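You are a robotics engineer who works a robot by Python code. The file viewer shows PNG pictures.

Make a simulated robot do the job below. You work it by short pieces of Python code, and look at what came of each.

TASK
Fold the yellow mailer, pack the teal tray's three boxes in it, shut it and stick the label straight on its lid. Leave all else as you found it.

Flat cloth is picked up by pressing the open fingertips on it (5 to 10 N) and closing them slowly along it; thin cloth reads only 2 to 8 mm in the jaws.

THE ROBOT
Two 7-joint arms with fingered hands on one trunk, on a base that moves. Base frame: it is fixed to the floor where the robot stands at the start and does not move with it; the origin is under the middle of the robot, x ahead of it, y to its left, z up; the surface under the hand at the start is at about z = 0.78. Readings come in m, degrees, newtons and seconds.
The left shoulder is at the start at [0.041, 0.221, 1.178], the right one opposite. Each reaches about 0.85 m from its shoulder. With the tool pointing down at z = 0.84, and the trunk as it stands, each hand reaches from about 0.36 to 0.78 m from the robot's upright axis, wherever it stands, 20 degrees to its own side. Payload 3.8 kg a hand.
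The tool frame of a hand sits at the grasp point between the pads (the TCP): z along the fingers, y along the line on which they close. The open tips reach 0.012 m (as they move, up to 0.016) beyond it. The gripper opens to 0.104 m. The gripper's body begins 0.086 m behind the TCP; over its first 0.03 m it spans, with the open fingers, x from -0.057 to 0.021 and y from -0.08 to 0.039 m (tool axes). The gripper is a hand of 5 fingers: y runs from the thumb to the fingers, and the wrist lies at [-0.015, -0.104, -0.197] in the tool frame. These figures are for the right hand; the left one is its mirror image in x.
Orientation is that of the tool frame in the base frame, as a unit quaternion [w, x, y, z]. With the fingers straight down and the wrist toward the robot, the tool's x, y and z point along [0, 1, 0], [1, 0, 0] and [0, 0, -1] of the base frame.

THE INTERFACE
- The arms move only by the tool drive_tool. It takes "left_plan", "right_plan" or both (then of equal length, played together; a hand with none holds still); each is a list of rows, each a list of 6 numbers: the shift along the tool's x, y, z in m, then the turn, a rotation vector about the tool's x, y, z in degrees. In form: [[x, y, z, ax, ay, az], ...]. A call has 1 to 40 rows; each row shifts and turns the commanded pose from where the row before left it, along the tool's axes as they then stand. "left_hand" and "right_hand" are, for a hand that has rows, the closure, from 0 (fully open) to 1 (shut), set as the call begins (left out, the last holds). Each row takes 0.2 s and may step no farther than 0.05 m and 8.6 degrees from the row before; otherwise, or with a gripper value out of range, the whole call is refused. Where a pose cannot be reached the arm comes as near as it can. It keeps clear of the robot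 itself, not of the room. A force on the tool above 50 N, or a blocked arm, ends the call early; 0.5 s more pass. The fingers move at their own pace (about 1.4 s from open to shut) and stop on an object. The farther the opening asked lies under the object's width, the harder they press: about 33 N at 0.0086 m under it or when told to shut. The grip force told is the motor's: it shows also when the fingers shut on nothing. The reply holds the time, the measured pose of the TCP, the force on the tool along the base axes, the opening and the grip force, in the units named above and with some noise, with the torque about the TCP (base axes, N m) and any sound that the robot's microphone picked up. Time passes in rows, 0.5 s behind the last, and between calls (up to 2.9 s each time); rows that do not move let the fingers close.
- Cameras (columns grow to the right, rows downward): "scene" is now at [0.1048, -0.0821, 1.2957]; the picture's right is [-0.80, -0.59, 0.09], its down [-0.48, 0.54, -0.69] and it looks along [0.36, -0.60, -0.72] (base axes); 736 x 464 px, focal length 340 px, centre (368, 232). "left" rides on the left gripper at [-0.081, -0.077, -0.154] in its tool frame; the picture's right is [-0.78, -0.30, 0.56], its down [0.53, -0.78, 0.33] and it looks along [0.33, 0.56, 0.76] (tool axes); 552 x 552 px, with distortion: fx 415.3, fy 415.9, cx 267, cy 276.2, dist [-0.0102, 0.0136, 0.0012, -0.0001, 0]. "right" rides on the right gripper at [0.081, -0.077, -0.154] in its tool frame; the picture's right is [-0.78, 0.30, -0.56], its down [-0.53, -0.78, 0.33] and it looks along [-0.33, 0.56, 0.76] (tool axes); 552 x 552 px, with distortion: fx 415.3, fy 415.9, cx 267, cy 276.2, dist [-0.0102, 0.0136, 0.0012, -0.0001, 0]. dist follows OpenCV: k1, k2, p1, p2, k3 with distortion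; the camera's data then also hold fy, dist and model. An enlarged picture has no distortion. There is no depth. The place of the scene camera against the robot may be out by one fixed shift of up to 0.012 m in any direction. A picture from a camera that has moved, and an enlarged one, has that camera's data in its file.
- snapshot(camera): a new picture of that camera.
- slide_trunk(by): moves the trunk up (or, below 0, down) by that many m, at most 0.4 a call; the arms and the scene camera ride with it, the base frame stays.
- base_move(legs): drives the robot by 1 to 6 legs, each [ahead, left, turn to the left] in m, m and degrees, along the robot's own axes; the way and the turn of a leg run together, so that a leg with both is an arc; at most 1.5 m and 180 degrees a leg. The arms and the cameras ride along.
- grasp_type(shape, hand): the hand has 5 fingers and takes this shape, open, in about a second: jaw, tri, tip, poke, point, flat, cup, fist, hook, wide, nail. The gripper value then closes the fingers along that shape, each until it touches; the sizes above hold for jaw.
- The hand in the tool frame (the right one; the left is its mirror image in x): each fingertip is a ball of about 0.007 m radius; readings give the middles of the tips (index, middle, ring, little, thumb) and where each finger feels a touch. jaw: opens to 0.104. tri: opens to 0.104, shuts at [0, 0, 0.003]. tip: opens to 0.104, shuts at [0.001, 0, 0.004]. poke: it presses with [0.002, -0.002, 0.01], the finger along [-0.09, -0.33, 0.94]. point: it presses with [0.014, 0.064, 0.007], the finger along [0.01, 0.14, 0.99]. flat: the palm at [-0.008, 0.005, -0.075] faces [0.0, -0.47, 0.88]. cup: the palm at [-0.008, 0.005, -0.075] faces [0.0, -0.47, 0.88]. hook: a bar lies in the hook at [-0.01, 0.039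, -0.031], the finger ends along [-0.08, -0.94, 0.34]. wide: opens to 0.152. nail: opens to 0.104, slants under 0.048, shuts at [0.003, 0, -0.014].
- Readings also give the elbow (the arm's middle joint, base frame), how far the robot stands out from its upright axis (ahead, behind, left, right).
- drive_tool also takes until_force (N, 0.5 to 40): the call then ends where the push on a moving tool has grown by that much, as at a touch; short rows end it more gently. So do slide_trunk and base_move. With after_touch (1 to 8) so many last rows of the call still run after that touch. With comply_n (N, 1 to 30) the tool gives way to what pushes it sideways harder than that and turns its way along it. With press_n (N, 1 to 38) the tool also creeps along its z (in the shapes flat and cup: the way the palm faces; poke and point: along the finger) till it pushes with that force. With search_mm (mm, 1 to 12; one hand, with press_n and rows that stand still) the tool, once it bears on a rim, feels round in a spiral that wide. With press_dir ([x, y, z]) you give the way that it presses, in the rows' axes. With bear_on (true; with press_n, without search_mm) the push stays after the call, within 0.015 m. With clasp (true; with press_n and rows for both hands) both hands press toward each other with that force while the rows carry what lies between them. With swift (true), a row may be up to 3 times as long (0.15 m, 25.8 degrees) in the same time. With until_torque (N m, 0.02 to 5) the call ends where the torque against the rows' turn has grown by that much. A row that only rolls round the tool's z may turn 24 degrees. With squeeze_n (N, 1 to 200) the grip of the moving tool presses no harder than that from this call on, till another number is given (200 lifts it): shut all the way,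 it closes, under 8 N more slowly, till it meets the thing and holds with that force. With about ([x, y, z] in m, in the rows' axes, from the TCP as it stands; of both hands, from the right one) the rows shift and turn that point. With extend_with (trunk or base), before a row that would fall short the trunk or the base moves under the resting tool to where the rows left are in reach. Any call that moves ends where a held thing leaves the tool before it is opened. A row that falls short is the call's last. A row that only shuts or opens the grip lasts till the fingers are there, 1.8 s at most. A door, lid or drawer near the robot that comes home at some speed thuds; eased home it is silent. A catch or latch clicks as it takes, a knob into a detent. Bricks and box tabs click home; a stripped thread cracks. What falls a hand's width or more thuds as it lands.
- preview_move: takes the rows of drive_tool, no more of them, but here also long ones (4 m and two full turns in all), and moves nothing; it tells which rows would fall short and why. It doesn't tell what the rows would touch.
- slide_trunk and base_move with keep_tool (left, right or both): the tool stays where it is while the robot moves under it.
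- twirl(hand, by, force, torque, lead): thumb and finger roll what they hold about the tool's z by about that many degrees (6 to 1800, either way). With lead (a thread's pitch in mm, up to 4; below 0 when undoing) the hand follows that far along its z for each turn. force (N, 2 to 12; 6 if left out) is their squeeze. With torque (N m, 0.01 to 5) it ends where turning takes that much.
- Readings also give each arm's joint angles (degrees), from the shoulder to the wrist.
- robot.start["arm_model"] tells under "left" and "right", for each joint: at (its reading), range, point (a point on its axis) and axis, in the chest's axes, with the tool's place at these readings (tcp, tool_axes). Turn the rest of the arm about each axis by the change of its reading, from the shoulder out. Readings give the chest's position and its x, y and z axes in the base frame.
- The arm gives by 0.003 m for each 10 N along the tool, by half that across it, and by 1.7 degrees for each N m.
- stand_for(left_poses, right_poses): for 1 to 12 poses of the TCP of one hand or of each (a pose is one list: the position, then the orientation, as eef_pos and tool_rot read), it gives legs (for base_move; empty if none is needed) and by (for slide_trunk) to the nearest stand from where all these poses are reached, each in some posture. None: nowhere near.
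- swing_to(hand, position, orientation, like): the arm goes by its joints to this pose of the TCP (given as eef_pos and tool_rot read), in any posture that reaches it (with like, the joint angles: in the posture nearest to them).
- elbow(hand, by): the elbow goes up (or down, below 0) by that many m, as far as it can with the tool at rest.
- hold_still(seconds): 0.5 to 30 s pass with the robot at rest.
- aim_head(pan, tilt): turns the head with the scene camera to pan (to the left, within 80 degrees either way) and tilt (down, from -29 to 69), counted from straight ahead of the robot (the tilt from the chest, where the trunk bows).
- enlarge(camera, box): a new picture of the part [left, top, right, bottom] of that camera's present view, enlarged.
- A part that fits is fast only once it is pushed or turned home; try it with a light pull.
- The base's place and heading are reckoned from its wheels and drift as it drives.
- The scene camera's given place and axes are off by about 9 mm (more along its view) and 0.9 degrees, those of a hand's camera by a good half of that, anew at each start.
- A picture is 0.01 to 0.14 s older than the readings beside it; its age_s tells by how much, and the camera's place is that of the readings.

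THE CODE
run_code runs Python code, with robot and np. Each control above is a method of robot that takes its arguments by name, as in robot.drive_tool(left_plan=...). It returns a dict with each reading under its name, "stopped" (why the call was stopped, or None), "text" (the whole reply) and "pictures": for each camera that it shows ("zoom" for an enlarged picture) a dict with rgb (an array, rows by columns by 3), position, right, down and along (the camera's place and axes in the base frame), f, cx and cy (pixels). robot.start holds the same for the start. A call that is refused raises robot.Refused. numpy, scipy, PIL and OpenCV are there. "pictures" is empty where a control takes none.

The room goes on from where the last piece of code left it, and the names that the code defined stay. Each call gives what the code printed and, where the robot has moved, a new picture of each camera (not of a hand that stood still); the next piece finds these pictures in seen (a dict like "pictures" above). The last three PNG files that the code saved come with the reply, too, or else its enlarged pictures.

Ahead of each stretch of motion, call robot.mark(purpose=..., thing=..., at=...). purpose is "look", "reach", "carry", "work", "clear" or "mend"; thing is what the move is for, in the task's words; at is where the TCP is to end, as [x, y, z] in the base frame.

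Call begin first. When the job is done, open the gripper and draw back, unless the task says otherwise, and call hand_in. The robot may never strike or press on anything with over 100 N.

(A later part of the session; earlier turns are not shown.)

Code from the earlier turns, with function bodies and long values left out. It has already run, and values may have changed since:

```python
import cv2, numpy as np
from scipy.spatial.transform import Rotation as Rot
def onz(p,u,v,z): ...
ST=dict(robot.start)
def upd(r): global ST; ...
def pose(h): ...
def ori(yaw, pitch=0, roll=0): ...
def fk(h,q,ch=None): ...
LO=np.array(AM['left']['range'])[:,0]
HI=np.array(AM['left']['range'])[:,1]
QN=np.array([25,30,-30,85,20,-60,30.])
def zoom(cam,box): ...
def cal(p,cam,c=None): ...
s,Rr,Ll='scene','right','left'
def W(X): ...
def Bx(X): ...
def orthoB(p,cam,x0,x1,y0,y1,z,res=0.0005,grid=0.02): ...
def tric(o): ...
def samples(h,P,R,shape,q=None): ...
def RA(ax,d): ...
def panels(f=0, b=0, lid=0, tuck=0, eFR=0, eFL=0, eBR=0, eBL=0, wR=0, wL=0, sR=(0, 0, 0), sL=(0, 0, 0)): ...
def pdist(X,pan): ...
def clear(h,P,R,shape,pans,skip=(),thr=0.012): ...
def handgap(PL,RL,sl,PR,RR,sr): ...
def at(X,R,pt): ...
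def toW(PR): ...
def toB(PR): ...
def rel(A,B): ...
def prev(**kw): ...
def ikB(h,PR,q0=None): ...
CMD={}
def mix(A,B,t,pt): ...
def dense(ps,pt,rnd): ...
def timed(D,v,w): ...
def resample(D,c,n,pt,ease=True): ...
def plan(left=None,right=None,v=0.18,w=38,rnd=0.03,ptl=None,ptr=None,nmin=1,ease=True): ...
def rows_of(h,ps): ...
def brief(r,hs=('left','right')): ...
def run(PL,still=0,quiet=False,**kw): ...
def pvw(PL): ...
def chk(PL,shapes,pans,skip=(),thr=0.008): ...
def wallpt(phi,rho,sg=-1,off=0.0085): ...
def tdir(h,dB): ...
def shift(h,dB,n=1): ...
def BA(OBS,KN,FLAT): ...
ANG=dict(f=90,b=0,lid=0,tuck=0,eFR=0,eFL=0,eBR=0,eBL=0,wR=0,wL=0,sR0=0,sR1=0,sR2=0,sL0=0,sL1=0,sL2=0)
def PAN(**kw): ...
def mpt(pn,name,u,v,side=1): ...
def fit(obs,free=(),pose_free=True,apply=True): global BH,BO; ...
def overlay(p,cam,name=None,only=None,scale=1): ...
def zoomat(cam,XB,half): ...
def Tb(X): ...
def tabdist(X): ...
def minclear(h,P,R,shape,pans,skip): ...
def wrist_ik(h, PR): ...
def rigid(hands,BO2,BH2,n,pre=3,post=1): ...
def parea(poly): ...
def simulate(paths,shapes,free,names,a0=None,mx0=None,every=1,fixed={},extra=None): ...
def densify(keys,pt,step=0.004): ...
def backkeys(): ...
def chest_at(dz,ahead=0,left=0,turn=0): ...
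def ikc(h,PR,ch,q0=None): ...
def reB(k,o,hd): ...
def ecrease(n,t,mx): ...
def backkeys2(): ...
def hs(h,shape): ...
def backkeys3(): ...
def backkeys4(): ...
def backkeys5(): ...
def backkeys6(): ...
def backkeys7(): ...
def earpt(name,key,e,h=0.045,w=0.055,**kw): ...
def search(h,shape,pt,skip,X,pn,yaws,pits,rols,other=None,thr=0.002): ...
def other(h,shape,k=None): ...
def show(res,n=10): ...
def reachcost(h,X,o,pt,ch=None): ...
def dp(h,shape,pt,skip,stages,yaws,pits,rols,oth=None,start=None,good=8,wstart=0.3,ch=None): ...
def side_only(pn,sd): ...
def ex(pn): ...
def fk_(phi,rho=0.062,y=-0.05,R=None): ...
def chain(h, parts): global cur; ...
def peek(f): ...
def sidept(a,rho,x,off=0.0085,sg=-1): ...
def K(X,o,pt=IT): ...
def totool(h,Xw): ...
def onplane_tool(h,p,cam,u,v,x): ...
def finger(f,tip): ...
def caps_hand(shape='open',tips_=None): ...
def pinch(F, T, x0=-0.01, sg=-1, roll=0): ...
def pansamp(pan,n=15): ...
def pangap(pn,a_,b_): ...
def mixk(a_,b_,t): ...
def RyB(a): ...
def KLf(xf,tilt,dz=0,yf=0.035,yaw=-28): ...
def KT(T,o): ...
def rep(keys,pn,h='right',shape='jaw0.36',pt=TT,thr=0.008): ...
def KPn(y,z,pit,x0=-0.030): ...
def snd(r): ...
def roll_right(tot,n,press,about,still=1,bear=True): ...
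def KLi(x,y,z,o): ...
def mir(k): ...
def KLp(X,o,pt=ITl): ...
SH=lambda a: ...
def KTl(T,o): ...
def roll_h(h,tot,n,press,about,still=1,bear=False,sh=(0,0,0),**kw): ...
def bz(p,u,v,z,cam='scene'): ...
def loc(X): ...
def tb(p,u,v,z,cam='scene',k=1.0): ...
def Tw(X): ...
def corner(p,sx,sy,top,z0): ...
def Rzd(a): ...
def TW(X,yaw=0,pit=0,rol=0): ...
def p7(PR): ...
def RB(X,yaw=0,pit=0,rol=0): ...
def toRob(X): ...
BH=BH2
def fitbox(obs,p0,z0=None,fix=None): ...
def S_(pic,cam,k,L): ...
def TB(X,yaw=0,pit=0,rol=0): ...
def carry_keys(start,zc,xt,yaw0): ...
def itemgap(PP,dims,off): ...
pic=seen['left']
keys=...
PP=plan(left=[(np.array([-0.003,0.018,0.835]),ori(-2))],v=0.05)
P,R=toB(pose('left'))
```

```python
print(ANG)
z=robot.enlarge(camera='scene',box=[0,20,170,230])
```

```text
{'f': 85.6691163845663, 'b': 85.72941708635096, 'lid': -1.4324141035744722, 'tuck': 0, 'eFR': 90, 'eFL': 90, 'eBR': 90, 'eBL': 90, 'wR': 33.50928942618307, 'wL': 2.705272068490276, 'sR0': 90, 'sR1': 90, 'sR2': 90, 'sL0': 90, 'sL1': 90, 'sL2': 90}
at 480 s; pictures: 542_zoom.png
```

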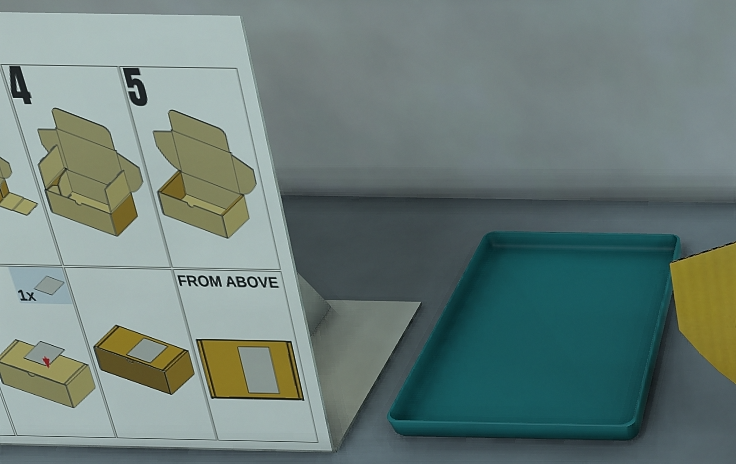

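```python
def wgrip(h,pn,u,v,al,de,ga=0,inside=True,ptz=0.003):
    o,e1,e2,n,_=pn['wing'+h[0].upper()]
    zt=-(np.cos(np.radians(al))*e2+np.sin(np.radians(al))*e1); yt=-n if inside else n; xt=np.cross(yt,zt)
    R=np.c_[xt,yt,zt]
    ax=np.cross(zt,n)      # +de turns tool z toward the inner normal -> wrist outward
    R=Rot.from_rotvec(ax*np.radians(de)).as_matrix()@R
    R=R@Rot.from_rotvec([0,0,np.radians(ga)]).as_matrix()
    return at(o+u*e1+v*e2,R,np.array([0,0,ptz]))
def wrist(h,k): return k[0]+k[1]@np.array([0.015 if h=='left' else -0.015,-.104,-.197])
print(ST['robot x, y, heading'],Bx(np.r_[ST['robot x, y, heading'][:2],0]),BH)
for ahead,left in [(0,0),(-0.08,-0.06)]:
  ch=chest_at(-0.044,ahead,left)
  print('base',ahead,left)
  for h,th0 in (('left',3),('right',33)):
    wn='w'+h[0].upper()
    for inside in (True,False):
      for al0,al1 in [(20,20),(40,40),(60,50),(80,60)] if inside else [(60,50),(80,70),(90,90)]:
        out=[];q=ST[h+'_joint angles'] if h=='left' else QN
        for th,lid,al,de in [(th0,0,al0,0),(60,0,al0,10),(102,0,al0,25),(102,43,al1+25,25)]:
            k=wgrip(h,PAN(**{wn:th,'lid':lid}),0.105,0.048,al,de if inside else 0,0,inside)
            q,e=ikc(h,k,ch,q); out.append('%s e%.0f'%(q.astype(int).tolist(),e))
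        print(h,'in' if inside else 'out',al0,' | '.join(out), wrist(h,k).round(2))
```

```text
[0.095, -0.3313, -19.9] [-0.4551  0.0719  0.    ] -21.13824143729053
base 0 0
left in 20 [23, 8, 2, 112, 58, -72, 41] e0 | [-3, -17, -23, 137, -27, -61, 81] e0 | [4, -20, -42, 121, -71, -79, 123] e0 | [-6, 3, -51, 121, -84, -71, 162] e0 [-0.25  0.05  0.92]
left in 40 [32, 18, -8, 114, 48, -80, 48] e0 | [27, 6, -31, 132, -14, -102, 97] e0 | [27, -16, -40, 118, -49, -112, 117] e0 | [8, 6, -55, 130, -56, -94, 145] e0 [-0.23  0.06  1.  ]
left in 60 [45, 23, -21, 113, 40, -91, 51] e0 | [30, -20, -22, 121, -35, -112, 67] e4 | [26, -20, -32, 117, -43, -112, 109] e22 | [6, -2, -49, 132, -51, -97, 133] e0 [-0.21  0.07  1.03]
left in 80 [57, 22, -34, 109, 32, -103, 49] e0 | [97, 26, -80, 102, 67, -112, 130] e0 | [98, 20, -79, 92, 82, -112, 169] e5 | [46, 27, -65, 134, 2, -112, 169] e12 [-0.19  0.08  1.07]
left out 60 [104, 15, -101, 40, 144, -112, -155] e0 | [117, 47, -110, 101, 139, -50, -95] e0 | [117, 44, -105, 118, 77, -44, -4] e0 | [84, 53, -100, 141, 2, -53, 20] e7 [-0.19  0.19  1.03]
left out 80 [115, 2, -134, 36, 161, -112, -154] e4 | [128, 28, -128, 83, 161, -65, -97] e0 | [146, 23, -142, 104, 161, -28, -55] e0 | [134, 42, -144, 134, 161, 22, -97] e11 [-0.14  0.2   1.07]
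left out 90 [117, -3, -140, 37, 161, -112, -151] e8 | [124, 22, -125, 72, 161, -77, -92] e0 | [139, 25, -136, 95, 161, -40, -53] e0 | [143, 34, -144, 125, 114, -6, -23] e0 [-0.08  0.22  1.09]
right in 20 [3, 11, 18, 134, 41, -64, 59] e0 | [0, -2, 7, 141, 10, -64, 73] e14 | [-3, -14, -22, 140, -53, -70, 108] e0 | [-27, 7, -24, 139, -75, -47, 160] e0 [-0.25 -0.05  0.92]
right in 40 [15, 19, 11, 134, 30, -85, 62] e0 | [16, 13, -1, 141, 5, -96, 82] e0 | [22, 2, -22, 136, -32, -112, 108] e0 | [-13, 8, -29, 141, -53, -73, 138] e22 [-0.23 -0.06  1.  ]
right in 60 [29, 26, -2, 129, 23, -104, 62] e0 | [43, 43, -24, 130, 32, -112, 106] e0 | [85, 51, -69, 124, 59, -112, 169] e0 | [36, 45, -57, 141, -7, -111, 169] e28 [-0.21 -0.07  1.03]
right in 80 [52, 43, -29, 121, 34, -112, 73] e0 | [85, 52, -66, 115, 62, -112, 115] e0 | [95, 47, -76, 108, 81, -112, 162] e0 | [44, 49, -52, 141, 19, -112, 169] e23 [-0.19 -0.08  1.07]
right out 60 [67, 44, -35, 77, 111, -112, -118] e0 | [54, 55, -29, 100, 108, -89, -92] e0 | [46, 56, -25, 124, 73, -75, -37] e0 | [19, 92, -37, 141, 2, -13, 15] e23 [-0.19 -0.19  1.03]
right out 80 [93, 42, -74, 67, 121, -112, -114] e0 | [90, 54, -73, 85, 123, -92, -87] e0 | [90, 64, -74, 108, 105, -66, -37] e0 | [80, 90, -84, 141, 71, -28, -31] e0 [-0.14 -0.2   1.07]
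right out 90 [105, 36, -97, 60, 131, -112, -115] e0 | [107, 48, -97, 77, 134, -93, -88] e0 | [112, 60, -100, 100, 123, -64, -43] e0 | [107, 82, -105, 128, 107, -41, -47] e0 [-0.08 -0.22  1.09]
base -0.08 -0.06
left in 20 [37, 16, 2, 90, 69, -69, 32] e0 | [13, -16, -6, 126, -11, -62, 73] e0 | [15, -20, -26, 116, -58, -72, 116] e0 | [-4, -1, -34, 120, -73, -56, 156] e0 [-0.25  0.05  0.92]
left in 40 [44, 20, -6, 93, 55, -78, 36] e0 | [33, 7, -18, 120, -4, -93, 89] e0 | [37, -6, -29, 111, -32, -108, 118] e0 | [13, 10, -39, 127, -41, -86, 141] e0 [-0.23  0.06  1.  ]
left in 60 [54, 24, -19, 93, 46, -85, 38] e0 | [53, 16, -30, 107, 11, -112, 94] e0 | [42, -20, -15, 102, -37, -112, 102] e12 | [10, -6, -30, 127, -40, -88, 122] e0 [-0.21  0.07  1.03]
left in 80 [63, 24, -32, 91, 37, -93, 37] e0 | [87, 26, -66, 88, 51, -112, 109] e0 | [95, 22, -75, 79, 73, -112, 154] e0 | [58, 35, -63, 125, 17, -108, 169] e0 [-0.19  0.08  1.07]
left out 60 [107, 11, -120, 23, 154, -112, -169] e27 | [124, 38, -126, 78, 161, -59, -118] e0 | [144, 29, -144, 103, 137, -17, -52] e0 | [129, 48, -144, 131, 161, 34, -117] e2 [-0.19  0.19  1.03]
left out 80 [112, 2, -142, 22, 161, -112, -166] e30 | [119, 23, -125, 55, 161, -82, -107] e0 | [136, 26, -140, 85, 161, -41, -65] e0 | [110, 59, -113, 123, 60, -25, -8] e0 [-0.14  0.2   1.07]
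left out 90 [113, -1, -144, 23, 156, -112, -162] e32 | [113, 12, -125, 35, 161, -97, -103] e0 | [129, 26, -133, 74, 161, -54, -62] e0 | [135, 42, -141, 109, 150, -20, -69] e0 [-0.08  0.22  1.09]
right in 20 [17, 10, 3, 120, 28, -60, 66] e0 | [13, -5, -5, 128, -7, -64, 82] e0 | [15, -15, -24, 119, -55, -74, 116] e0 | [-5, 2, -31, 123, -71, -57, 156] e0 [-0.25 -0.05  0.92]
right in 40 [30, 16, -5, 119, 20, -81, 68] e0 | [30, 9, -13, 123, -3, -93, 88] e0 | [35, -4, -26, 115, -32, -108, 116] e0 | [10, 11, -35, 130, -40, -85, 139] e0 [-0.23 -0.06  1.  ]
right in 60 [44, 18, -15, 112, 15, -99, 64] e0 | [43, -4, -10, 110, -15, -112, 70] e0 | [41, -20, -11, 105, -40, -112, 98] e11 | [6, -7, -25, 130, -40, -86, 119] e0 [-0.21 -0.07  1.03]
right in 80 [57, 17, -27, 100, 11, -112, 59] e0 | [86, 32, -65, 92, 52, -112, 109] e0 | [95, 28, -75, 83, 74, -112, 155] e0 | [55, 40, -59, 129, 18, -107, 169] e0 [-0.19 -0.08  1.07]
right out 60 [82, 25, -43, 48, 101, -112, -127] e0 | [68, 37, -37, 81, 98, -91, -93] e0 | [59, 37, -36, 106, 63, -78, -40] e0 | [20, 48, -26, 134, 32, -46, -39] e0 [-0.19 -0.19  1.03]
right out 80 [108, 10, -128, 20, 160, -112, -137] e2 | [121, 28, -127, 59, 161, -81, -107] e0 | [139, 31, -143, 88, 160, -41, -66] e0 | [115, 64, -119, 125, 61, -23, -10] e0 [-0.14 -0.2   1.07]
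right out 90 [110, 7, -135, 22, 161, -112, -132] e12 | [115, 19, -127, 43, 161, -94, -103] e0 | [131, 31, -136, 77, 160, -54, -63] e0 | [138, 47, -144, 111, 147, -21, -68] e0 [-0.08 -0.22  1.09]
at 480 s; pictures: none, as the robot has not moved
```

```python
def tipsof(h,c):
    X,rr,nm=samples(h,np.zeros(3),np.eye(3),'jaw%.2f'%c); return X[nm=='t3'][0]
CF=0.57
print(tipsof('right',CF),tipsof('right',1.0))
def fork(h,th,pit,rol,u=0.088,v=0.05,c=CF,gap=0.0015,lid=0,yaw=None,off=0.0):
    sg=1 if h=='right' else -1; wn='wing'+h[0].upper(); pn=PAN(**{'w'+h[0].upper():th,'lid':lid})
    o,e1,e2,n,_=pn[wn]; X=o+u*e1+v*e2-(0.0095+off)*n; pt=tipsof(h,c)
    Xs,rs,ns=hs(h,'jaw%.2f'%c)
    def g(y):
        P,R=at(X,ori(sg*y,pit,sg*rol),pt); A=P+Xs@R.T
        m=np.array([k[0] in 'imrl' for k in ns])
        d=[]
        for k in('lid','tuck'):
            oo,_,_,nn,_=pn[k]; d.append((((A-oo)@nn)-0.0015-rs)[m&(abs(A[:,1])<0.108)].min())
        return min(d)
    if yaw is None:
        ys=np.arange(50,170,1.); gs=np.array([g(y) for y in ys]); yaw=ys[np.argmax(gs>gap)]
    return at(X,ori(sg*yaw,pit,sg*rol),pt),yaw,pn
for pit,rol in [(0,-25),(0,-35),(0,-45),(15,-35),(-15,-35)]:
    print('pit,rol',pit,rol)
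    for th in (3,33,55,75,100):
        k,yaw,pn=fork('right',th,pit,rol)
        q,e=ikc('right',k,chest_at(-0.044,-0.08,-0.07),[59,37,-36,106,63,-78,-40])
        print('  ',th,yaw,k[0].round(3),q.astype(int).tolist(),e,clear('right',*k,'jaw%.2f'%CF,pn,thr=0.007))
```

```text
[ 0.     -0.0304  0.002 ] [ 0.    -0.008  0.002]
pit,rol 0 -25
Traceback (most recent call last):
  File "code224", line 22, in <module>
    k,yaw,pn=fork('right',th,pit,rol)
             ~~~~^^^^^^^^^^^^^^^^^^^^
  File "code224", line 17, in fork
    ys=np.arange(50,170,1.); gs=np.array([g(y) for y in ys]); yaw=ys[np.argmax(gs>gap)]
                                          ~^^^
  File "code224", line 14, in g
    oo,_,_,nn,_=pn[k]; d.append((((A-oo)@nn)-0.0015-rs)[m&(abs(A[:,1])<0.108)].min())
                                ~~~~~~~~~~~~~~~~~~~~~~~~~~~~~~~~~~~~~~~~~~~~~~~~~~^^
ValueError: zero-size array to reduction operation minimum which has no identity
at 480 s; pictures: none, as the robot has not moved
```

```python
def fork(h,th,pit,rol,u=0.088,v=0.05,c=CF,gap=0.0015,lid=0,yaw=None,off=0.0):
    sg=1 if h=='right' else -1; wn='wing'+h[0].upper(); pn=PAN(**{'w'+h[0].upper():th,'lid':lid})
    o,e1,e2,n,_=pn[wn]; X=o+u*e1+v*e2-(0.0095+off)*n; pt=tipsof(h,c)
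    Xs,rs,ns=hs(h,'jaw%.2f'%c); m=np.array([k[0] in 'imrl' for k in ns])
    def g(y):
        P,R=at(X,ori(sg*y,pit,sg*rol),pt); A=P+Xs@R.T
        oo,_,_,nn,_=pn['lid']; return (((A-oo)@nn)-0.0015-rs)[m].min()
    if yaw is None:
        ys=np.arange(50,170,0.5); gs=np.array([g(y) for y in ys]); yaw=ys[np.argmax(gs>gap)]
    return at(X,ori(sg*yaw,pit,sg*rol),pt),yaw,pn
for pit,rol in [(0,-25),(0,-35),(0,-45),(15,-35),(-15,-35)]:
    print('pit,rol',pit,rol)
    for th in (3,33,55,75,100):
        k,yaw,pn=fork('right',th,pit,rol)
        q,e=ikc('right',k,chest_at(-0.044,-0.08,-0.07),[59,37,-36,106,63,-78,-40])
        print('  ',th,yaw,k[0].round(3),q.astype(int).tolist(),e,clear('right',*k,'jaw%.2f'%CF,pn,thr=0.007))
```

```text
pit,rol 0 -25
   3 130.5 [ 0.07  -0.131  0.947] [71, 24, -31, 63, 87, -103, -108] 0.0 {'t2-wingR': -9, 't3-wingR': -4, 'l3-lid': 2, 't1-wingR': 2, 'r3-lid': 6}
   33 108.0 [ 0.054 -0.121  0.949] [62, 32, -31, 86, 83, -88, -81] 0.0 {'t2-wingR': -7, 't3-wingR': -3, 'l3-lid': 2, 't1-wingR': 2}
   55 94.0 [ 0.046 -0.109  0.951] [59, 35, -33, 96, 76, -80, -62] 0.0 {'t2-wingR': -6, 't3-wingR': -1, 'l3-lid': 2, 't1-wingR': 2}
   75 84.0 [ 0.041 -0.095  0.951] [58, 36, -36, 102, 67, -76, -48] 0.0 {'t2-wingR': -3, 't3-wingR': 0, 'l3-lid': 2, 't1-wingR': 3, 'l2-lid': 6, 'l2-tuck': 6}
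   100 78.5 [ 0.038 -0.074  0.952] [59, 33, -38, 104, 61, -76, -38] 0.0 {'t3-wingR': 0, 'l3-lid': 2, 't2-wingR': 2, 'l2-lid': 5, 'l2-tuck': 5, 't1-wingR': 6, 'l3-tuck': 7}
pit,rol 0 -35
   3 125.5 [ 0.072 -0.129  0.947] [62, 29, -27, 75, 89, -93, -108] 0.0 {'t2-wingR': -10, 't3-wingR': -7, 'l3-lid': 2, 'r3-lid': 3, 't1-wingR': 3}
   33 102.5 [ 0.057 -0.121  0.949] [54, 37, -29, 97, 80, -75, -79] 0.0 {'t2-wingR': -10, 't3-wingR': -6, 't1-wingR': 1, 'l3-lid': 2, 'r3-lid': 4, 'l3-tuck': 7}
   55 87.5 [ 0.049 -0.109  0.95 ] [53, 40, -34, 107, 66, -69, -56] 0.0 {'t2-wingR': -10, 't3-wingR': -4, 't1-wingR': 1, 'l3-lid': 2, 'r3-lid': 4, 'l3-tuck': 6}
   75 77.0 [ 0.044 -0.095  0.951] [54, 38, -37, 111, 53, -70, -39] 0.0 {'t2-wingR': -7, 't3-wingR': -2, 't1-wingR': 1, 'l3-lid': 2, 'r3-lid': 4, 'l3-tuck': 5}
   100 71.5 [ 0.042 -0.075  0.952] [55, 34, -40, 112, 45, -73, -30] 0.0 {'t2-wingR': 0, 't3-wingR': 0, 'l3-lid': 2, 'r3-lid': 4, 't1-wingR': 4, 'l3-tuck': 5, 'r2-lid': 6, 'l2-tuck': 6, 'l2-lid': 7}
pit,rol 0 -45
   3 121.5 [ 0.074 -0.128  0.947] [54, 32, -23, 85, 89, -83, -110] 0.0 {'t2-wingR': -11, 't3-wingR': -9, 'r3-lid': 2, 'l3-lid': 4, 't1-wingR': 4, 'r3-wingR': 7}
   33 97.5 [ 0.059 -0.12   0.949] [48, 42, -29, 106, 73, -62, -76] 0.0 {'t2-wingR': -10, 't3-wingR': -8, 'r3-lid': 2, 'l3-lid': 3, 't1-wingR': 3, 'l3-tuck': 6}
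   55 82.0 [ 0.051 -0.109  0.95 ] [49, 43, -36, 115, 52, -60, -48] 0.0 {'t2-wingR': -11, 't3-wingR': -7, 'r3-lid': 2, 't1-wingR': 2, 'l3-lid': 3, 'l3-tuck': 5}
   75 71.0 [ 0.047 -0.096  0.951] [50, 38, -39, 117, 36, -67, -32] 0.0 {'t2-wingR': -8, 't3-wingR': -4, 't1-wingR': 1, 'r3-lid': 2, 'l3-lid': 3, 'l3-tuck': 5, 'r2-lid': 6}
   100 65.0 [ 0.045 -0.076  0.951] [52, 33, -43, 117, 26, -73, -23] 0.0 {'t2-wingR': -2, 't3-wingR': 0, 'r3-lid': 2, 'l3-lid': 3, 't1-wingR': 3, 'r2-lid': 4, 'l3-tuck': 4}
pit,rol 15 -35
   3 132.0 [ 0.071 -0.133  0.955] [67, 22, -20, 56, 95, -104, -115] 0.0 {'t2-wingR': -8, 't3-wingR': -3, 't1-wingR': 1, 'l3-lid': 2, 'l3-tuck': 2, 'l3-wingR': 4, 'r3-lid': 7}
   33 104.0 [ 0.057 -0.122  0.957] [48, 33, -19, 92, 89, -76, -85] 0.0 {'t2-wingR': -7, 't3-wingR': -3, 't1-wingR': 1, 'l3-lid': 2, 'l3-tuck': 2, 'r3-lid': 5, 'l3-wingR': 6}
   55 85.5 [ 0.05  -0.111  0.958] [43, 40, -24, 108, 74, -59, -58] 0.0 {'t2-wingR': -5, 't3-wingR': -1, 't1-wingR': 1, 'l3-lid': 2, 'l3-tuck': 2, 'r3-lid': 3}
   75 71.5 [ 0.046 -0.097  0.959] [43, 39, -29, 116, 51, -58, -34] 0.0 {'t2-wingR': -3, 't3-wingR': 0, 'r3-lid': 2, 'l3-tuck': 2, 't1-wingR': 2, 'l3-lid': 3, 'r2-lid': 6, 'r2-tuck': 6}
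   100 64.5 [ 0.045 -0.077  0.959] [43, 34, -32, 118, 37, -62, -22] 0.0 {'t3-wingR': 0, 'r3-lid': 2, 'l3-tuck': 2, 'l3-lid': 3, 't2-wingR': 3, 'r2-lid': 5, 'r2-tuck': 5, 'r3-tuck': 7}
pit,rol -15 -35
   3 124.0 [ 0.073 -0.129  0.939] [63, 33, -35, 85, 81, -87, -104] 0.0 {'t2-wingR': -11, 't3-wingR': -9, 'r3-lid': 2, 'l3-lid': 3, 't1-wingR': 5}
   33 102.0 [ 0.057 -0.121  0.941] [61, 38, -40, 100, 69, -79, -74] 0.0 {'t2-wingR': -10, 't3-wingR': -9, 'l3-lid': 2, 'r3-lid': 3, 't1-wingR': 4}
   55 89.0 [ 0.048 -0.11   0.943] [62, 37, -43, 105, 59, -79, -55] 0.0 {'t2-wingR': -10, 't3-wingR': -7, 'l3-lid': 2, 't1-wingR': 3, 'r3-lid': 4}
   75 80.0 [ 0.042 -0.096  0.943] [63, 34, -46, 107, 50, -81, -42] 0.0 {'t2-wingR': -10, 't3-wingR': -5, 't1-wingR': 1, 'l3-lid': 2, 'r3-lid': 5}
   100 75.0 [ 0.04  -0.075  0.944] [64, 30, -48, 106, 45, -84, -35] 0.0 {'t2-wingR': -6, 't3-wingR': -1, 't1-wingR': 1, 'l3-lid': 2, 'r3-lid': 5, 'l2-lid': 6}
at 480 s; pictures: none, as the robot has not moved
```

```python
def fork(h,th,pit,rol,u=0.088,v=0.05,c=0.5,gap=0.0015,tg=0.0,lid=None):
    sg=1 if h=='right' else -1; wn='wing'+h[0].upper(); kw={'w'+h[0].upper():th}
    if lid is not None: kw['lid']=lid
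    pn=PAN(**kw); o,e1,e2,n,_=pn[wn]; pt=tipsof(h,c)
    Xs,rs,ns=hs(h,'jaw%.2f'%c); m=np.array([k[0] in 'imrl' for k in ns]); mt=np.array([k[0]=='t' for k in ns])
    def ps(y):
        off=0.03
        for i in range(25):
            P,R=at(o+u*e1+v*e2-off*n,ori(sg*y,pit,sg*rol),pt); d=(pdist((P+Xs@R.T)[mt],pn[wn])-rs[mt]).min()-tg
            off-=d
            if abs(d)<1e-4: break
        return P,R
    def g(y):
        P,R=ps(y); A=P+Xs@R.T; oo,_,_,nn,_=pn['lid']; return (((A-oo)@nn)-0.0015-rs)[m].min()-gap
    a,b=45,165
    for i in range(12):
        mid=(a+b)/2
        if g(mid)>0: b=mid
        else: a=mid
    return ps(b),round(b,1),pn
CH=chest_at(-0.044,-0.08,-0.07)
q0=[59,37,-36,106,63,-78,-40]
for h,stg in (('left',[(3,10,-25,.055,.006),(3,10,-25,.055,0),(20,10,-25,.054,0),(40,10,-27,.052,0),(60,8,-30,.05,0),(78,5,-30,.048,0)]),('right',[(33,10,-27,.052,.006),(33,10,-27,.052,0),(60,8,-30,.05,0),(78,5,-30,.048,0)])):
    for th,pit,rol,v,tg in stg:
        k,yaw,pn=fork(h,th,pit,rol,v=v,tg=tg,gap=0.0015+tg*0.8)
        q,e=ikc(h,k,CH,q0)
        print(h[0],th,yaw,k[0].round(3),q.astype(int).tolist(),e,clear(h,*k,'jaw0.50',pn,thr=0.007))
for lid in (0,15,30,43):
    pn=PAN(wR=102,wL=102,lid=lid)
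    for al in (60,):
        k=wgrip('right',pn,0.09,0.046,al+lid*0.3,0,0,False); q,e=ikc('right',k,CH,q0)
        print(lid,k[0].round(3),q.astype(int).tolist(),e,clear('right',*k,'jaw0.97',pn,thr=0.01),wrist('right',k).round(3))
```

```text
l 3 142.4 [0.077 0.139 0.952] [94, 9, -58, 12, 107, -112, -138] 2.8 {'l3-lid': 6, 't2-wingL': 6}
l 3 134.3 [0.076 0.136 0.952] [81, 14, -28, 36, 86, -111, -121] 0.0 {'t2-wingL': 0, 'l3-lid': 2, 'l3-tuck': 4, 't1-wingL': 4, 't3-wingL': 4, 'l3-wingL': 5}
l 20 119.6 [0.066 0.131 0.954] [68, 23, -26, 63, 90, -99, -100] 0.0 {'t2-wingL': 0, 'l3-lid': 2, 'l3-tuck': 3, 't1-wingL': 4, 't3-wingL': 4}
l 40 103.2 [0.056 0.121 0.956] [58, 30, -26, 84, 87, -83, -81] 0.0 {'t2-wingL': 0, 'l3-lid': 2, 'l3-tuck': 2, 't1-wingL': 3, 't3-wingL': 4, 'r3-lid': 7}
l 60 88.5 [0.051 0.108 0.956] [54, 35, -30, 100, 75, -70, -61] 0.0 {'t2-wingL': 0, 'l3-lid': 2, 'l3-tuck': 2, 't1-wingL': 2, 'r3-lid': 5, 't3-wingL': 5}
l 78 80.8 [0.047 0.092 0.955] [55, 35, -35, 104, 64, -69, -47] 0.0 {'t2-wingL': 0, 'l3-lid': 2, 't1-wingL': 2, 'l3-tuck': 3, 'r3-lid': 4, 't3-wingL': 4}
r 33 116.0 [ 0.06  -0.128  0.955] [61, 28, -24, 75, 91, -93, -93] 0.0 {'l3-lid': 6, 't1-wingR': 6, 't2-wingR': 6}
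r 33 109.0 [ 0.06  -0.124  0.955] [58, 30, -24, 81, 89, -87, -86] 0.0 {'t2-wingR': 0, 'l3-lid': 2, 'l3-tuck': 2, 't1-wingR': 3, 't3-wingR': 5, 'r3-lid': 7}
r 60 88.5 [ 0.051 -0.108  0.956] [52, 38, -29, 102, 75, -69, -59] 0.0 {'t2-wingR': 0, 'l3-lid': 2, 'l3-tuck': 2, 't1-wingR': 2, 'r3-lid': 5, 't3-wingR': 5}
r 78 80.8 [ 0.047 -0.092  0.955] [54, 38, -34, 107, 64, -69, -45] 0.0 {'t2-wingR': 0, 'l3-lid': 2, 't1-wingR': 2, 'l3-tuck': 3, 'r3-lid': 4, 't3-wingR': 4}
0 [ 0.038 -0.093  0.954] [58, 36, -37, 106, 61, -77, -39] 0.0 {'m3-wingR': 0, 'i3-wingR': 0, 't3-wingR': 0, 'r3-wingR': 1, 'l3-wingR': 3, 'l3-lid': 5, 'i2-wingR': 8, 'l2-wingR': 9, 't2-wingR': 9} [-0.054 -0.177  1.14 ]
15 [ 0.015 -0.093  0.941] [48, 42, -35, 119, 52, -66, -37] 0.0 {'m3-wingR': 0, 'i3-wingR': 0, 't3-wingR': 0, 'r3-wingR': 1, 'l3-lid': 2, 'l3-wingR': 3, 'l2-lid': 6, 'l2-tuck': 6, 'l2-wingR': 7, 'l3-tuck': 8, 'i2-wingR': 8, 't2-wingR': 9} [-0.109 -0.18   1.105]
30 [-0.004 -0.093  0.922] [34, 46, -33, 127, 39, -55, -37] 0.0 {'l3-lid': 0, 'm3-wingR': 0, 'i3-wingR': 0, 't3-wingR': 0, 'r3-wingR': 1, 'l2-lid': 3, 'l2-tuck': 3, 'l3-wingR': 3, 'l3-tuck': 6, 'l2-wingR': 6, 'i2-wingR': 8, 'r2-lid': 9, 'l1-tuck': 9, 't2-wingR': 9, 'r3-lid': 10} [-0.156 -0.183  1.059]
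43 [-0.017 -0.093  0.902] [20, 45, -29, 131, 27, -44, -40] 0.0 {'l3-lid': -2, 'l2-lid': 0, 'm3-wingR': 0, 'i3-wingR': 0, 't3-wingR': 0, 'l2-tuck': 1, 'r3-wingR': 1, 'l3-wingR': 3, 'l3-tuck': 4, 'l1-tuck': 4, 'l2-wingR': 4, 'r2-lid': 8, 'i2-wingR': 8, 'r3-lid': 9, 'palm-tuck': 9, 't2-wingR': 9} [-0.187 -0.186  1.012]
at 480 s; pictures: none, as the robot has not moved
```

```python
for bk in (-0.05,):
  CH=chest_at(-0.044,bk,-0.04)
  for c in (0.5,0.35):
    for pit,rol in [(10,-25),(0,-30),(0,-40),(10,-40),(-10,-30)]:
        k,yaw,pn=fork('left',3,pit,rol,u=0.08,v=0.055,c=c,gap=0.006,tg=0.005)
        q,e=ikc('left',k,CH,[68,23,-26,63,90,-99,-100])
        print(bk,c,pit,rol,yaw,k[0].round(3),q.astype(int).tolist(),e,clear('left',*k,'jaw%.2f'%c,pn,thr=0.009))
  for h in ('left','right'):
    for lid in (0,43):
        pn=PAN(wR=102,wL=102,lid=lid); k=wgrip(h,pn,0.09,0.048,60+lid*0.1,0,0,False); q,e=ikc(h,k,CH,q0); print(h,lid,q.astype(int).tolist(),e,fk(h,q,CH)[2][3].round(3),wrist(h,k).round(3),clear(h,*k,'jaw0.97',pn,thr=0.006))
```

```text
-0.05 0.5 10 -25 145.5 [0.079 0.141 0.944] [83, 15, -43, 37, 100, -112, -126] 0.0 {'t1-wingL': 5, 'l3-lid': 6, 'l3-wingL': 7, 't2-wingL': 9}
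-0.05 0.5 0 -30 147.4 [0.086 0.142 0.937] [75, 17, -33, 52, 88, -110, -128] 0.0 {'t1-wingL': 5, 'l3-lid': 6, 'l3-wingL': 6, 'r3-lid': 7, 'r3-wingL': 7}
-0.05 0.5 0 -40 146.2 [0.088 0.142 0.936] [68, 20, -28, 59, 91, -105, -131] 0.0 {'t1-wingL': 5, 'r3-lid': 6, 'r3-wingL': 6, 'l3-lid': 7, 'l3-wingL': 7, 'm3-wingL': 9}
-0.05 0.5 10 -40 143.9 [0.083 0.141 0.943] [69, 18, -25, 53, 95, -107, -127] 0.0 {'t1-wingL': 5, 'l3-wingL': 6, 'l3-lid': 7, 'r3-lid': 8, 'r3-wingL': 8}
-0.05 0.5 -10 -30 152.1 [0.091 0.145 0.93 ] [74, 19, -37, 59, 84, -108, -133] 0.0 {'t1-wingL': 5, 'r3-lid': 6, 'r3-wingL': 6, 'm3-wingL': 7, 'l3-lid': 8, 'l3-wingL': 9}
-0.05 0.35 10 -25 140.8 [0.081 0.134 0.944] [77, 14, -31, 44, 90, -112, -119] 0.0 {'t1-wingL': 5, 'l3-lid': 6}
-0.05 0.35 0 -30 143.0 [0.089 0.136 0.936] [73, 18, -33, 56, 88, -106, -123] 0.0 {'t1-wingL': 5, 'l3-lid': 6, 'r3-lid': 8}
-0.05 0.35 0 -40 142.9 [0.092 0.136 0.935] [67, 20, -28, 61, 91, -102, -128] 0.0 {'t1-wingL': 5, 'r3-lid': 6, 'l3-lid': 7, 'r3-wingL': 9}
-0.05 0.35 10 -40 140.7 [0.087 0.135 0.943] [67, 19, -25, 56, 95, -104, -124] 0.0 {'t1-wingL': 5, 'l3-lid': 6, 'l3-wingL': 7, 'r3-lid': 8, 'l3-tuck': 8}
-0.05 0.35 -10 -30 147.8 [0.094 0.139 0.928] [73, 19, -36, 61, 84, -105, -128] 0.0 {'t1-wingL': 5, 'r3-lid': 6, 'l3-lid': 8, 'r3-wingL': 8, 'm3-wingL': 9}
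left 0 [59, 32, -41, 110, 58, -78, -34] 0.0 [ 0.405 -0.108  0.983] [-0.056  0.177  1.14 ] {'m3-wingL': 0, 'i3-wingL': 0, 't3-wingL': 0, 'r3-wingL': 1, 'l3-wingL': 3}
left 43 [13, 37, -34, 134, 7, -41, -40] 0.0 [ 0.253 -0.027  0.891] [-0.205  0.18   0.987] {'m3-wingL': 0, 'i3-wingL': 0, 't3-wingL': 0, 'r3-wingL': 1, 'l3-wingL': 3, 'l3-lid': 4}
right 0 [53, 43, -33, 114, 65, -77, -39] 0.0 [ 0.108 -0.817  0.987] [-0.056 -0.177  1.14 ] {'m3-wingR': 0, 'i3-wingR': 0, 't3-wingR': 0, 'r3-wingR': 1, 'l3-wingR': 3}
right 43 [-1, 41, -15, 138, 21, -35, -52] 0.0 [-0.066 -0.752  0.906] [-0.205 -0.18   0.987] {'m3-wingR': 0, 'i3-wingR': 0, 't3-wingR': 0, 'r3-wingR': 1, 'l3-wingR': 3, 'l3-lid': 4}
at 480 s; pictures: none, as the robot has not moved
```

```python
def tips_all(h,c):
    X,rr,nm=samples(h,np.zeros(3),np.eye(3),'jaw%.2f'%c); return {k:X[nm==k][0] for k in('i3','m3','r3','l3','t3')}
print(tips_all('right',1.0))
ITs=tips_all('right',1.0)['i3']; ITsl=tips_all('left',1.0)['i3']
def tuckpose(th,phi,vt,pit,yaw=0,y=0.0,b=89,off=0.0):
    pn=PAN(wR=90,wL=90,b=b,lid=180-b-phi,tuck=th); o,e1,e2,n,_=pn['tuck']
    return at(o+y*e1+vt*e2-(0.0087+off)*n,ori(yaw,pit,0),ITs),pn
def lidpose(h,phi,u,y,o_,b=89,off=0.0,th=0,c=1.0):
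    pn=PAN(wR=90,wL=90,b=b,lid=180-b-phi,tuck=th); o,e1,e2,n,_=pn['lid']; Xs,rs,ns=hs(h,'jaw%.2f'%c)
    R=ori(*o_); d=(Xs@R.T)@n+rs; i=d.argmax(); return at(o+y*e1+u*e2-(0.0015+rs[i]+off)*n,R,Xs[i]),pn,str(ns[i])
CH=chest_at(-0.044,-0.065,-0.05)
q=[20,48,-26,134,32,-46,-39]
for th,phi,vt,pit in [(0,45,.069,5),(35,42,.068,25),(60,40,.066,38),(80,38,.062,45),(100,35,.052,45),(107,27,.043,45)]:
    k,pn=tuckpose(th,phi,vt,pit,yaw=10); q,e=ikc('right',k,CH,q)
    kl,_,part=lidpose('left',phi,0.058,0.01,(-75,30,-10),th=th); ql,el=ikc('left',kl,CH,[50,35,-35,90,60,-70,-40])
    print(th,phi,k[0].round(3),q.astype(int).tolist(),e,clear('right',*k,'jaw1.00',pn,thr=0.008),'\n    L',kl[0].round(3),part,ql.astype(int).tolist(),el,clear('left',*kl,'jaw1.00',pn,thr=0.006),handgap(*kl,'jaw1.00',*k,'jaw1.00'))
```

```text
{'i3': array([0.006, 0.007, 0.004]), 'm3': array([-0.011,  0.007,  0.004]), 'r3': array([-0.028,  0.008,  0.   ]), 'l3': array([-0.043,  0.01 , -0.012]), 't3': array([ 0.   , -0.008,  0.002])}
0 45 [-0.074 -0.007  1.015] [67, 26, -47, 129, 36, -112, 57] 0.0 {'t3-tuck': -2, 'i3-tuck': 0, 'm3-tuck': 2, 'r3-tuck': 8} 
    L [ 0.15  -0.135  0.808] cam [75, -14, -42, 11, 106, -52, -86] 28.8 {'cam-lid': 0} (111, 'cam', 'm2')
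35 42 [-0.104 -0.007  0.969] [49, 27, -57, 141, 0, -104, 56] 16.6 {'t3-tuck': -1, 'm3-tuck': 0, 'i3-tuck': 0, 'r3-tuck': 5} 
    L [0.038 0.004 0.91 ] t3 [51, 14, -26, 78, 87, -74, -50] 0.0 {'t3-lid': 0, 'i3-lid': 4, 't2-lid': 4} (103, 'palm', 'm1')
60 40 [-0.105 -0.007  0.932] [22, 29, -58, 141, -37, -79, 55] 18.8 {'m3-tuck': -1, 'i3-tuck': 0, 't3-tuck': 0, 'r3-tuck': 2} 
    L [0.036 0.004 0.909] t3 [50, 14, -26, 78, 87, -74, -50] 0.0 {'t3-lid': 0, 'i3-lid': 4, 't2-lid': 4} (109, 'i2', 'm2')
80 38 [-0.095 -0.007  0.907] [18, 38, -59, 141, -45, -68, 66] 0.0 {'m3-tuck': -2, 'r3-tuck': 0, 'i3-tuck': 0, 't3-tuck': 1, 'm2-tuck': 6} 
    L [0.035 0.004 0.907] t3 [50, 15, -27, 79, 87, -73, -50] 0.0 {'t3-lid': 0, 'i3-lid': 5, 't2-lid': 5} (98, 'i2', 'm2')
100 35 [-0.077 -0.007  0.893] [19, 38, -58, 137, -44, -66, 68] 0.0 {'m3-tuck': -3, 'r3-tuck': -2, 'm2-tuck': -1, 'i3-tuck': 0, 'r2-tuck': 3, 't3-tuck': 5, 'l3-tuck': 6, 'i2-tuck': 7} 
    L [0.033 0.004 0.905] t3 [49, 15, -27, 79, 87, -73, -50] 0.0 {'t3-lid': 0, 'i3-lid': 5, 't2-lid': 5} (77, 'i3', 'm2')
107 27 [-0.074 -0.007  0.879] [19, 38, -58, 134, -46, -64, 70] 0.0 {'m2-tuck': -5, 'm3-tuck': -3, 'r3-tuck': -3, 'r2-tuck': -2, 'i3-tuck': 0, 'l3-tuck': 3, 'i2-tuck': 3, 't3-front': 4, 'm1-lid': 5, 'm1-tuck': 5, 'm2-lid': 6} 
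    L [0.027 0.004 0.899] t3 [48, 15, -27, 81, 87, -73, -50] 0.0 {'t3-lid': 0, 'i3-lid': 6, 't2-lid': 6} (68, 'i3', 'm2')
at 480 s; pictures: none, as the robot has not moved
```

```python
def tuckpose(h,th,phi,vt,pit,yaw=0,y=0.0,b=89,off=0.0):
    pn=PAN(wR=90,wL=90,b=b,lid=180-b-phi,tuck=th); o,e1,e2,n,_=pn['tuck']; sg=1 if h=='right' else -1
    return at(o+y*e1+vt*e2-(0.0087+off)*n,ori(sg*yaw,pit,0),ITs*np.array([sg,1,1])),pn
def lidpose(h,phi,u,y,o_,b=89,off=0.0,th=0,c=1.0):
    pn=PAN(wR=90,wL=90,b=b,lid=180-b-phi,tuck=th); o,e1,e2,n,_=pn['lid']; Xs,rs,ns=hs(h,'jaw%.2f'%c); sg=1 if h=='right' else -1
    m=np.array([k[-1]=='3' for k in ns]); Xs,rs,ns=Xs[m],rs[m],ns[m]
    R=ori(sg*o_[0],o_[1],sg*o_[2]); d=(Xs@R.T)@n+rs; i=d.argmax(); return at(o+y*e1+u*e2-(0.0015+rs[i]+off)*n,R,Xs[i]),pn,str(ns[i])
kL0,_,_=fork('left',3,10,-25,u=0.088,v=0.055,tg=0.002,gap=0.003)
def marg(q): return int(min((q-LO).min(),(HI-q).min()))
for dz,ah,lf in [(-0.044,-0.08,0),(0,-0.06,0),(0,-0.08,0),(0,-0.08,-0.04),(0,-0.06,0.03),(-0.044,-0.10,0.0)]:
    CH=chest_at(dz,ah,lf); t='%s: '%((dz,ah,lf),)
    q,e=ikc('left',kL0,CH,[68,23,-26,63,90,-99,-100]); t+='L0 %s e%s\n'%(q.astype(int).tolist(),e)
    for h in('left','right'):
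        q,e=ikc(h,wgrip(h,PAN(wR=102,wL=102,b=88,lid=47),0.09,0.048,64,0,0,False),CH,[20,48,-26,134,32,-46,-39]); t+='   %s end %s e%s'%(h[0],q.astype(int).tolist(),e)
        for th,phi,vt,pit in [(0,45,.069,10),(45,41,.067,30),(105,28,.045,55)]:
            k,pn=tuckpose(h,th,phi,vt,pit); q,e=ikc(h,k,CH,[30,25,-45,125,-20,-85,60]); t+=' | %s e%s'%(q.astype(int).tolist(),e)
        t+='\n'
    print(t)
```

```text
(-0.044, -0.08, 0): L0 [84, 7, -32, 31, 87, -107, -121] e0.0
   l end [13, 26, -37, 126, -3, -34, -46] e0.0 | [81, 10, -66, 114, 30, -112, 75] e0.0 | [38, 4, -65, 127, -32, -101, 52] e0.0 | [32, 15, -76, 112, -64, -79, 79] e0.0
   r end [-4, 50, -13, 131, 18, -19, -47] e0.0 | [65, 33, -47, 134, 31, -112, 62] e0.0 | [19, 12, -43, 141, -33, -93, 35] e22.3 | [20, 42, -63, 130, -63, -71, 86] e0.0

(0, -0.06, 0): L0 [75, 8, -33, 35, 87, -104, -122] e0.0
   l end [3, 23, -35, 121, -5, -26, -49] e0.0 | [66, 9, -65, 117, 17, -112, 70] e0.0 | [30, 8, -68, 125, -36, -97, 57] e0.0 | [28, 16, -80, 106, -67, -80, 87] e0.0
   r end [-10, 46, -15, 126, 15, -12, -50] e0.0 | [41, 24, -38, 136, 11, -112, 48] e0.0 | [9, 22, -46, 141, -35, -84, 47] e16.7 | [18, 42, -69, 123, -68, -73, 94] e0.0

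(0, -0.08, 0): L0 [86, 2, -40, 11, 90, -102, -134] e2.8
   l end [7, 23, -36, 118, -3, -26, -49] e0.0 | [47, -4, -50, 113, -7, -111, 46] e0.0 | [32, 8, -66, 123, -34, -94, 57] e0.0 | [29, 15, -78, 103, -66, -78, 87] e0.0
   r end [-5, 46, -18, 123, 16, -13, -49] e0.0 | [40, 20, -35, 132, 7, -110, 42] e0.0 | [17, 30, -47, 141, -26, -85, 53] e6.3 | [19, 41, -67, 121, -66, -71, 94] e0.0

(0, -0.08, -0.04): L0 [86, 5, -35, 11, 85, -105, -136] e2.7
   l end [5, 30, -32, 120, 3, -23, -50] e0.0 | [45, 3, -47, 120, -4, -112, 45] e0.0 | [30, 15, -63, 129, -31, -93, 56] e0.0 | [27, 22, -76, 109, -66, -75, 88] e0.0
   r end [-2, 39, -23, 123, 10, -18, -49] e0.0 | [42, 13, -40, 128, 2, -112, 44] e0.0 | [25, 27, -56, 138, -27, -91, 57] e0.0 | [22, 34, -71, 117, -66, -73, 91] e0.0

(0, -0.06, 0.03): L0 [76, 5, -34, 34, 87, -102, -121] e0.0
   l end [5, 18, -38, 119, -10, -28, -48] e0.0 | [66, 3, -66, 111, 15, -112, 70] e0.0 | [32, 3, -70, 119, -37, -97, 58] e0.0 | [30, 10, -82, 101, -67, -81, 87] e0.0
   r end [-14, 51, -11, 125, 20, -8, -49] e0.0 | [36, 25, -31, 139, 11, -111, 42] e0.0 | [3, 20, -39, 141, -35, -79, 42] e28.7 | [16, 48, -66, 125, -67, -71, 97] e0.0

(-0.044, -0.1, 0.0): L0 [93, 2, -42, 11, 93, -104, -131] e4.7
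   l end [16, 25, -37, 122, 0, -33, -46] e0.0 | [75, 7, -61, 111, 22, -112, 67] e0.0 | [39, 4, -63, 124, -30, -99, 52] e0.0 | [33, 15, -74, 109, -62, -77, 79] e0.0
   r end [2, 50, -17, 128, 20, -19, -46] e0.0 | [61, 28, -42, 130, 25, -112, 55] e0.0 | [24, 20, -42, 141, -23, -92, 42] e12.5 | [22, 41, -61, 127, -60, -69, 85] e0.0
at 480 s; pictures: none, as the robot has not moved
```

```python
CMD.clear()
P,R=toB(pose('left'))
PP=plan(left=[(P+[0,0,0.035],R),(np.array([-0.004,0.045,0.94]),ori(-15,0,5))],v=0.16,rnd=0.015)
print(chk(PP,{'left':'jaw0.36','right':'jaw0.52'},PAN(),thr=0.015))
robot.mark(purpose='clear',thing='blue box',at=PP['left'][-1][0].tolist())
r=run(PP)
if not r['stopped']:
    robot.mark(purpose='reach',thing='mailer lid wings',at=W(np.array([0.076,0.136,0.952])).tolist())
    r=upd(robot.base_move(legs=[[-0.07,0,0]])); CMD.clear(); brief(r); print(ST['robot x, y, heading'],ST['chest position'])
```

```text
near: {} gap: (178, 'cam', 'i3', 1)
t=482.1 stop=None
 l tcp[-0.0023  0.0453  0.9407] idx[0.0346 0.0295 0.9369] thb[-0.0417  0.0565  0.9383] F[-1.   0.3 -0.7] w=0.0680 g=0.1 q=[61, 14, -56, 118, 25, -107, 49]
  >left joints allow a turn about the tool's z of: [220.0, -130.0]
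t=483.8 stop=None
 l tcp[-0.0693  0.0435  0.9379] idx[-0.0324  0.0277  0.934 ] thb[-0.1087  0.0548  0.9356] F[0.2 0.3 0.4] w=0.0680 g=0.0 q=[61, 14, -56, 118, 25, -107, 49]
 r tcp[-0.079  -0.2568  1.1102] idx[-0.0653 -0.2334  1.1248] thb[-0.0963 -0.2755  1.0888] F[ 0.  -0.1  0. ] w=0.0495 g=0.0 q=[59, 119, -48, 118, -4, 41, 105]
[0.0313, -0.309, -19.9] [0.0483, -0.3167, 1.1361]
at 484 s; pictures: scene, right, left
```

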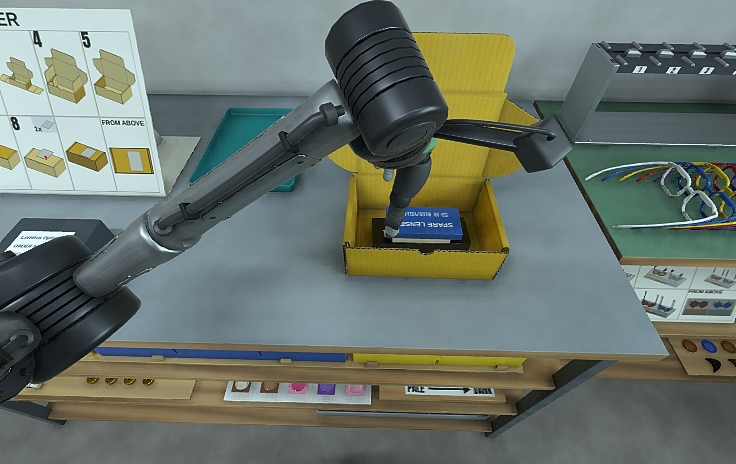

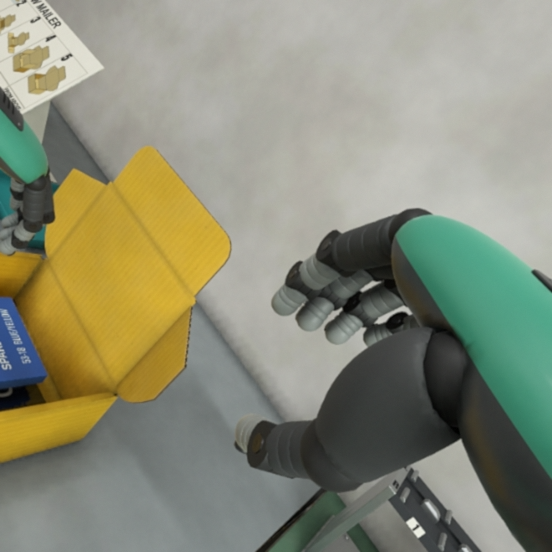

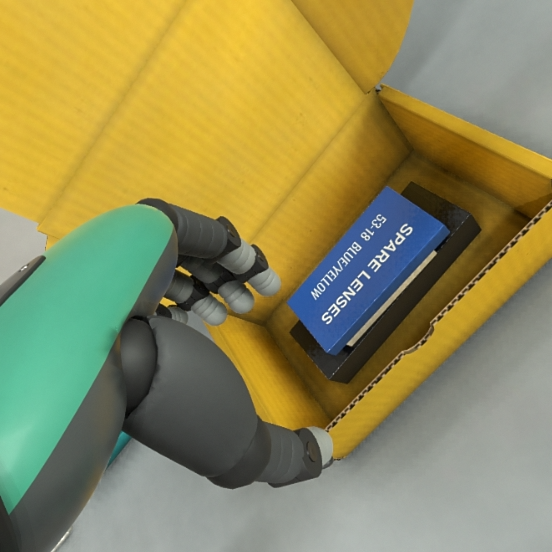

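```python
only=['lid','tuck','wing','front','strip','back']
overlay(seen['right'],Rr,'r.png',only,scale=2); overlay(seen['left'],Ll,'l.png',only,scale=2)
z1=zoom(s,[310,20,560,290]); overlay(z1,s,'s.png',only)
```

```text
at 484 s; pictures: r.png, l.png, s.png
```

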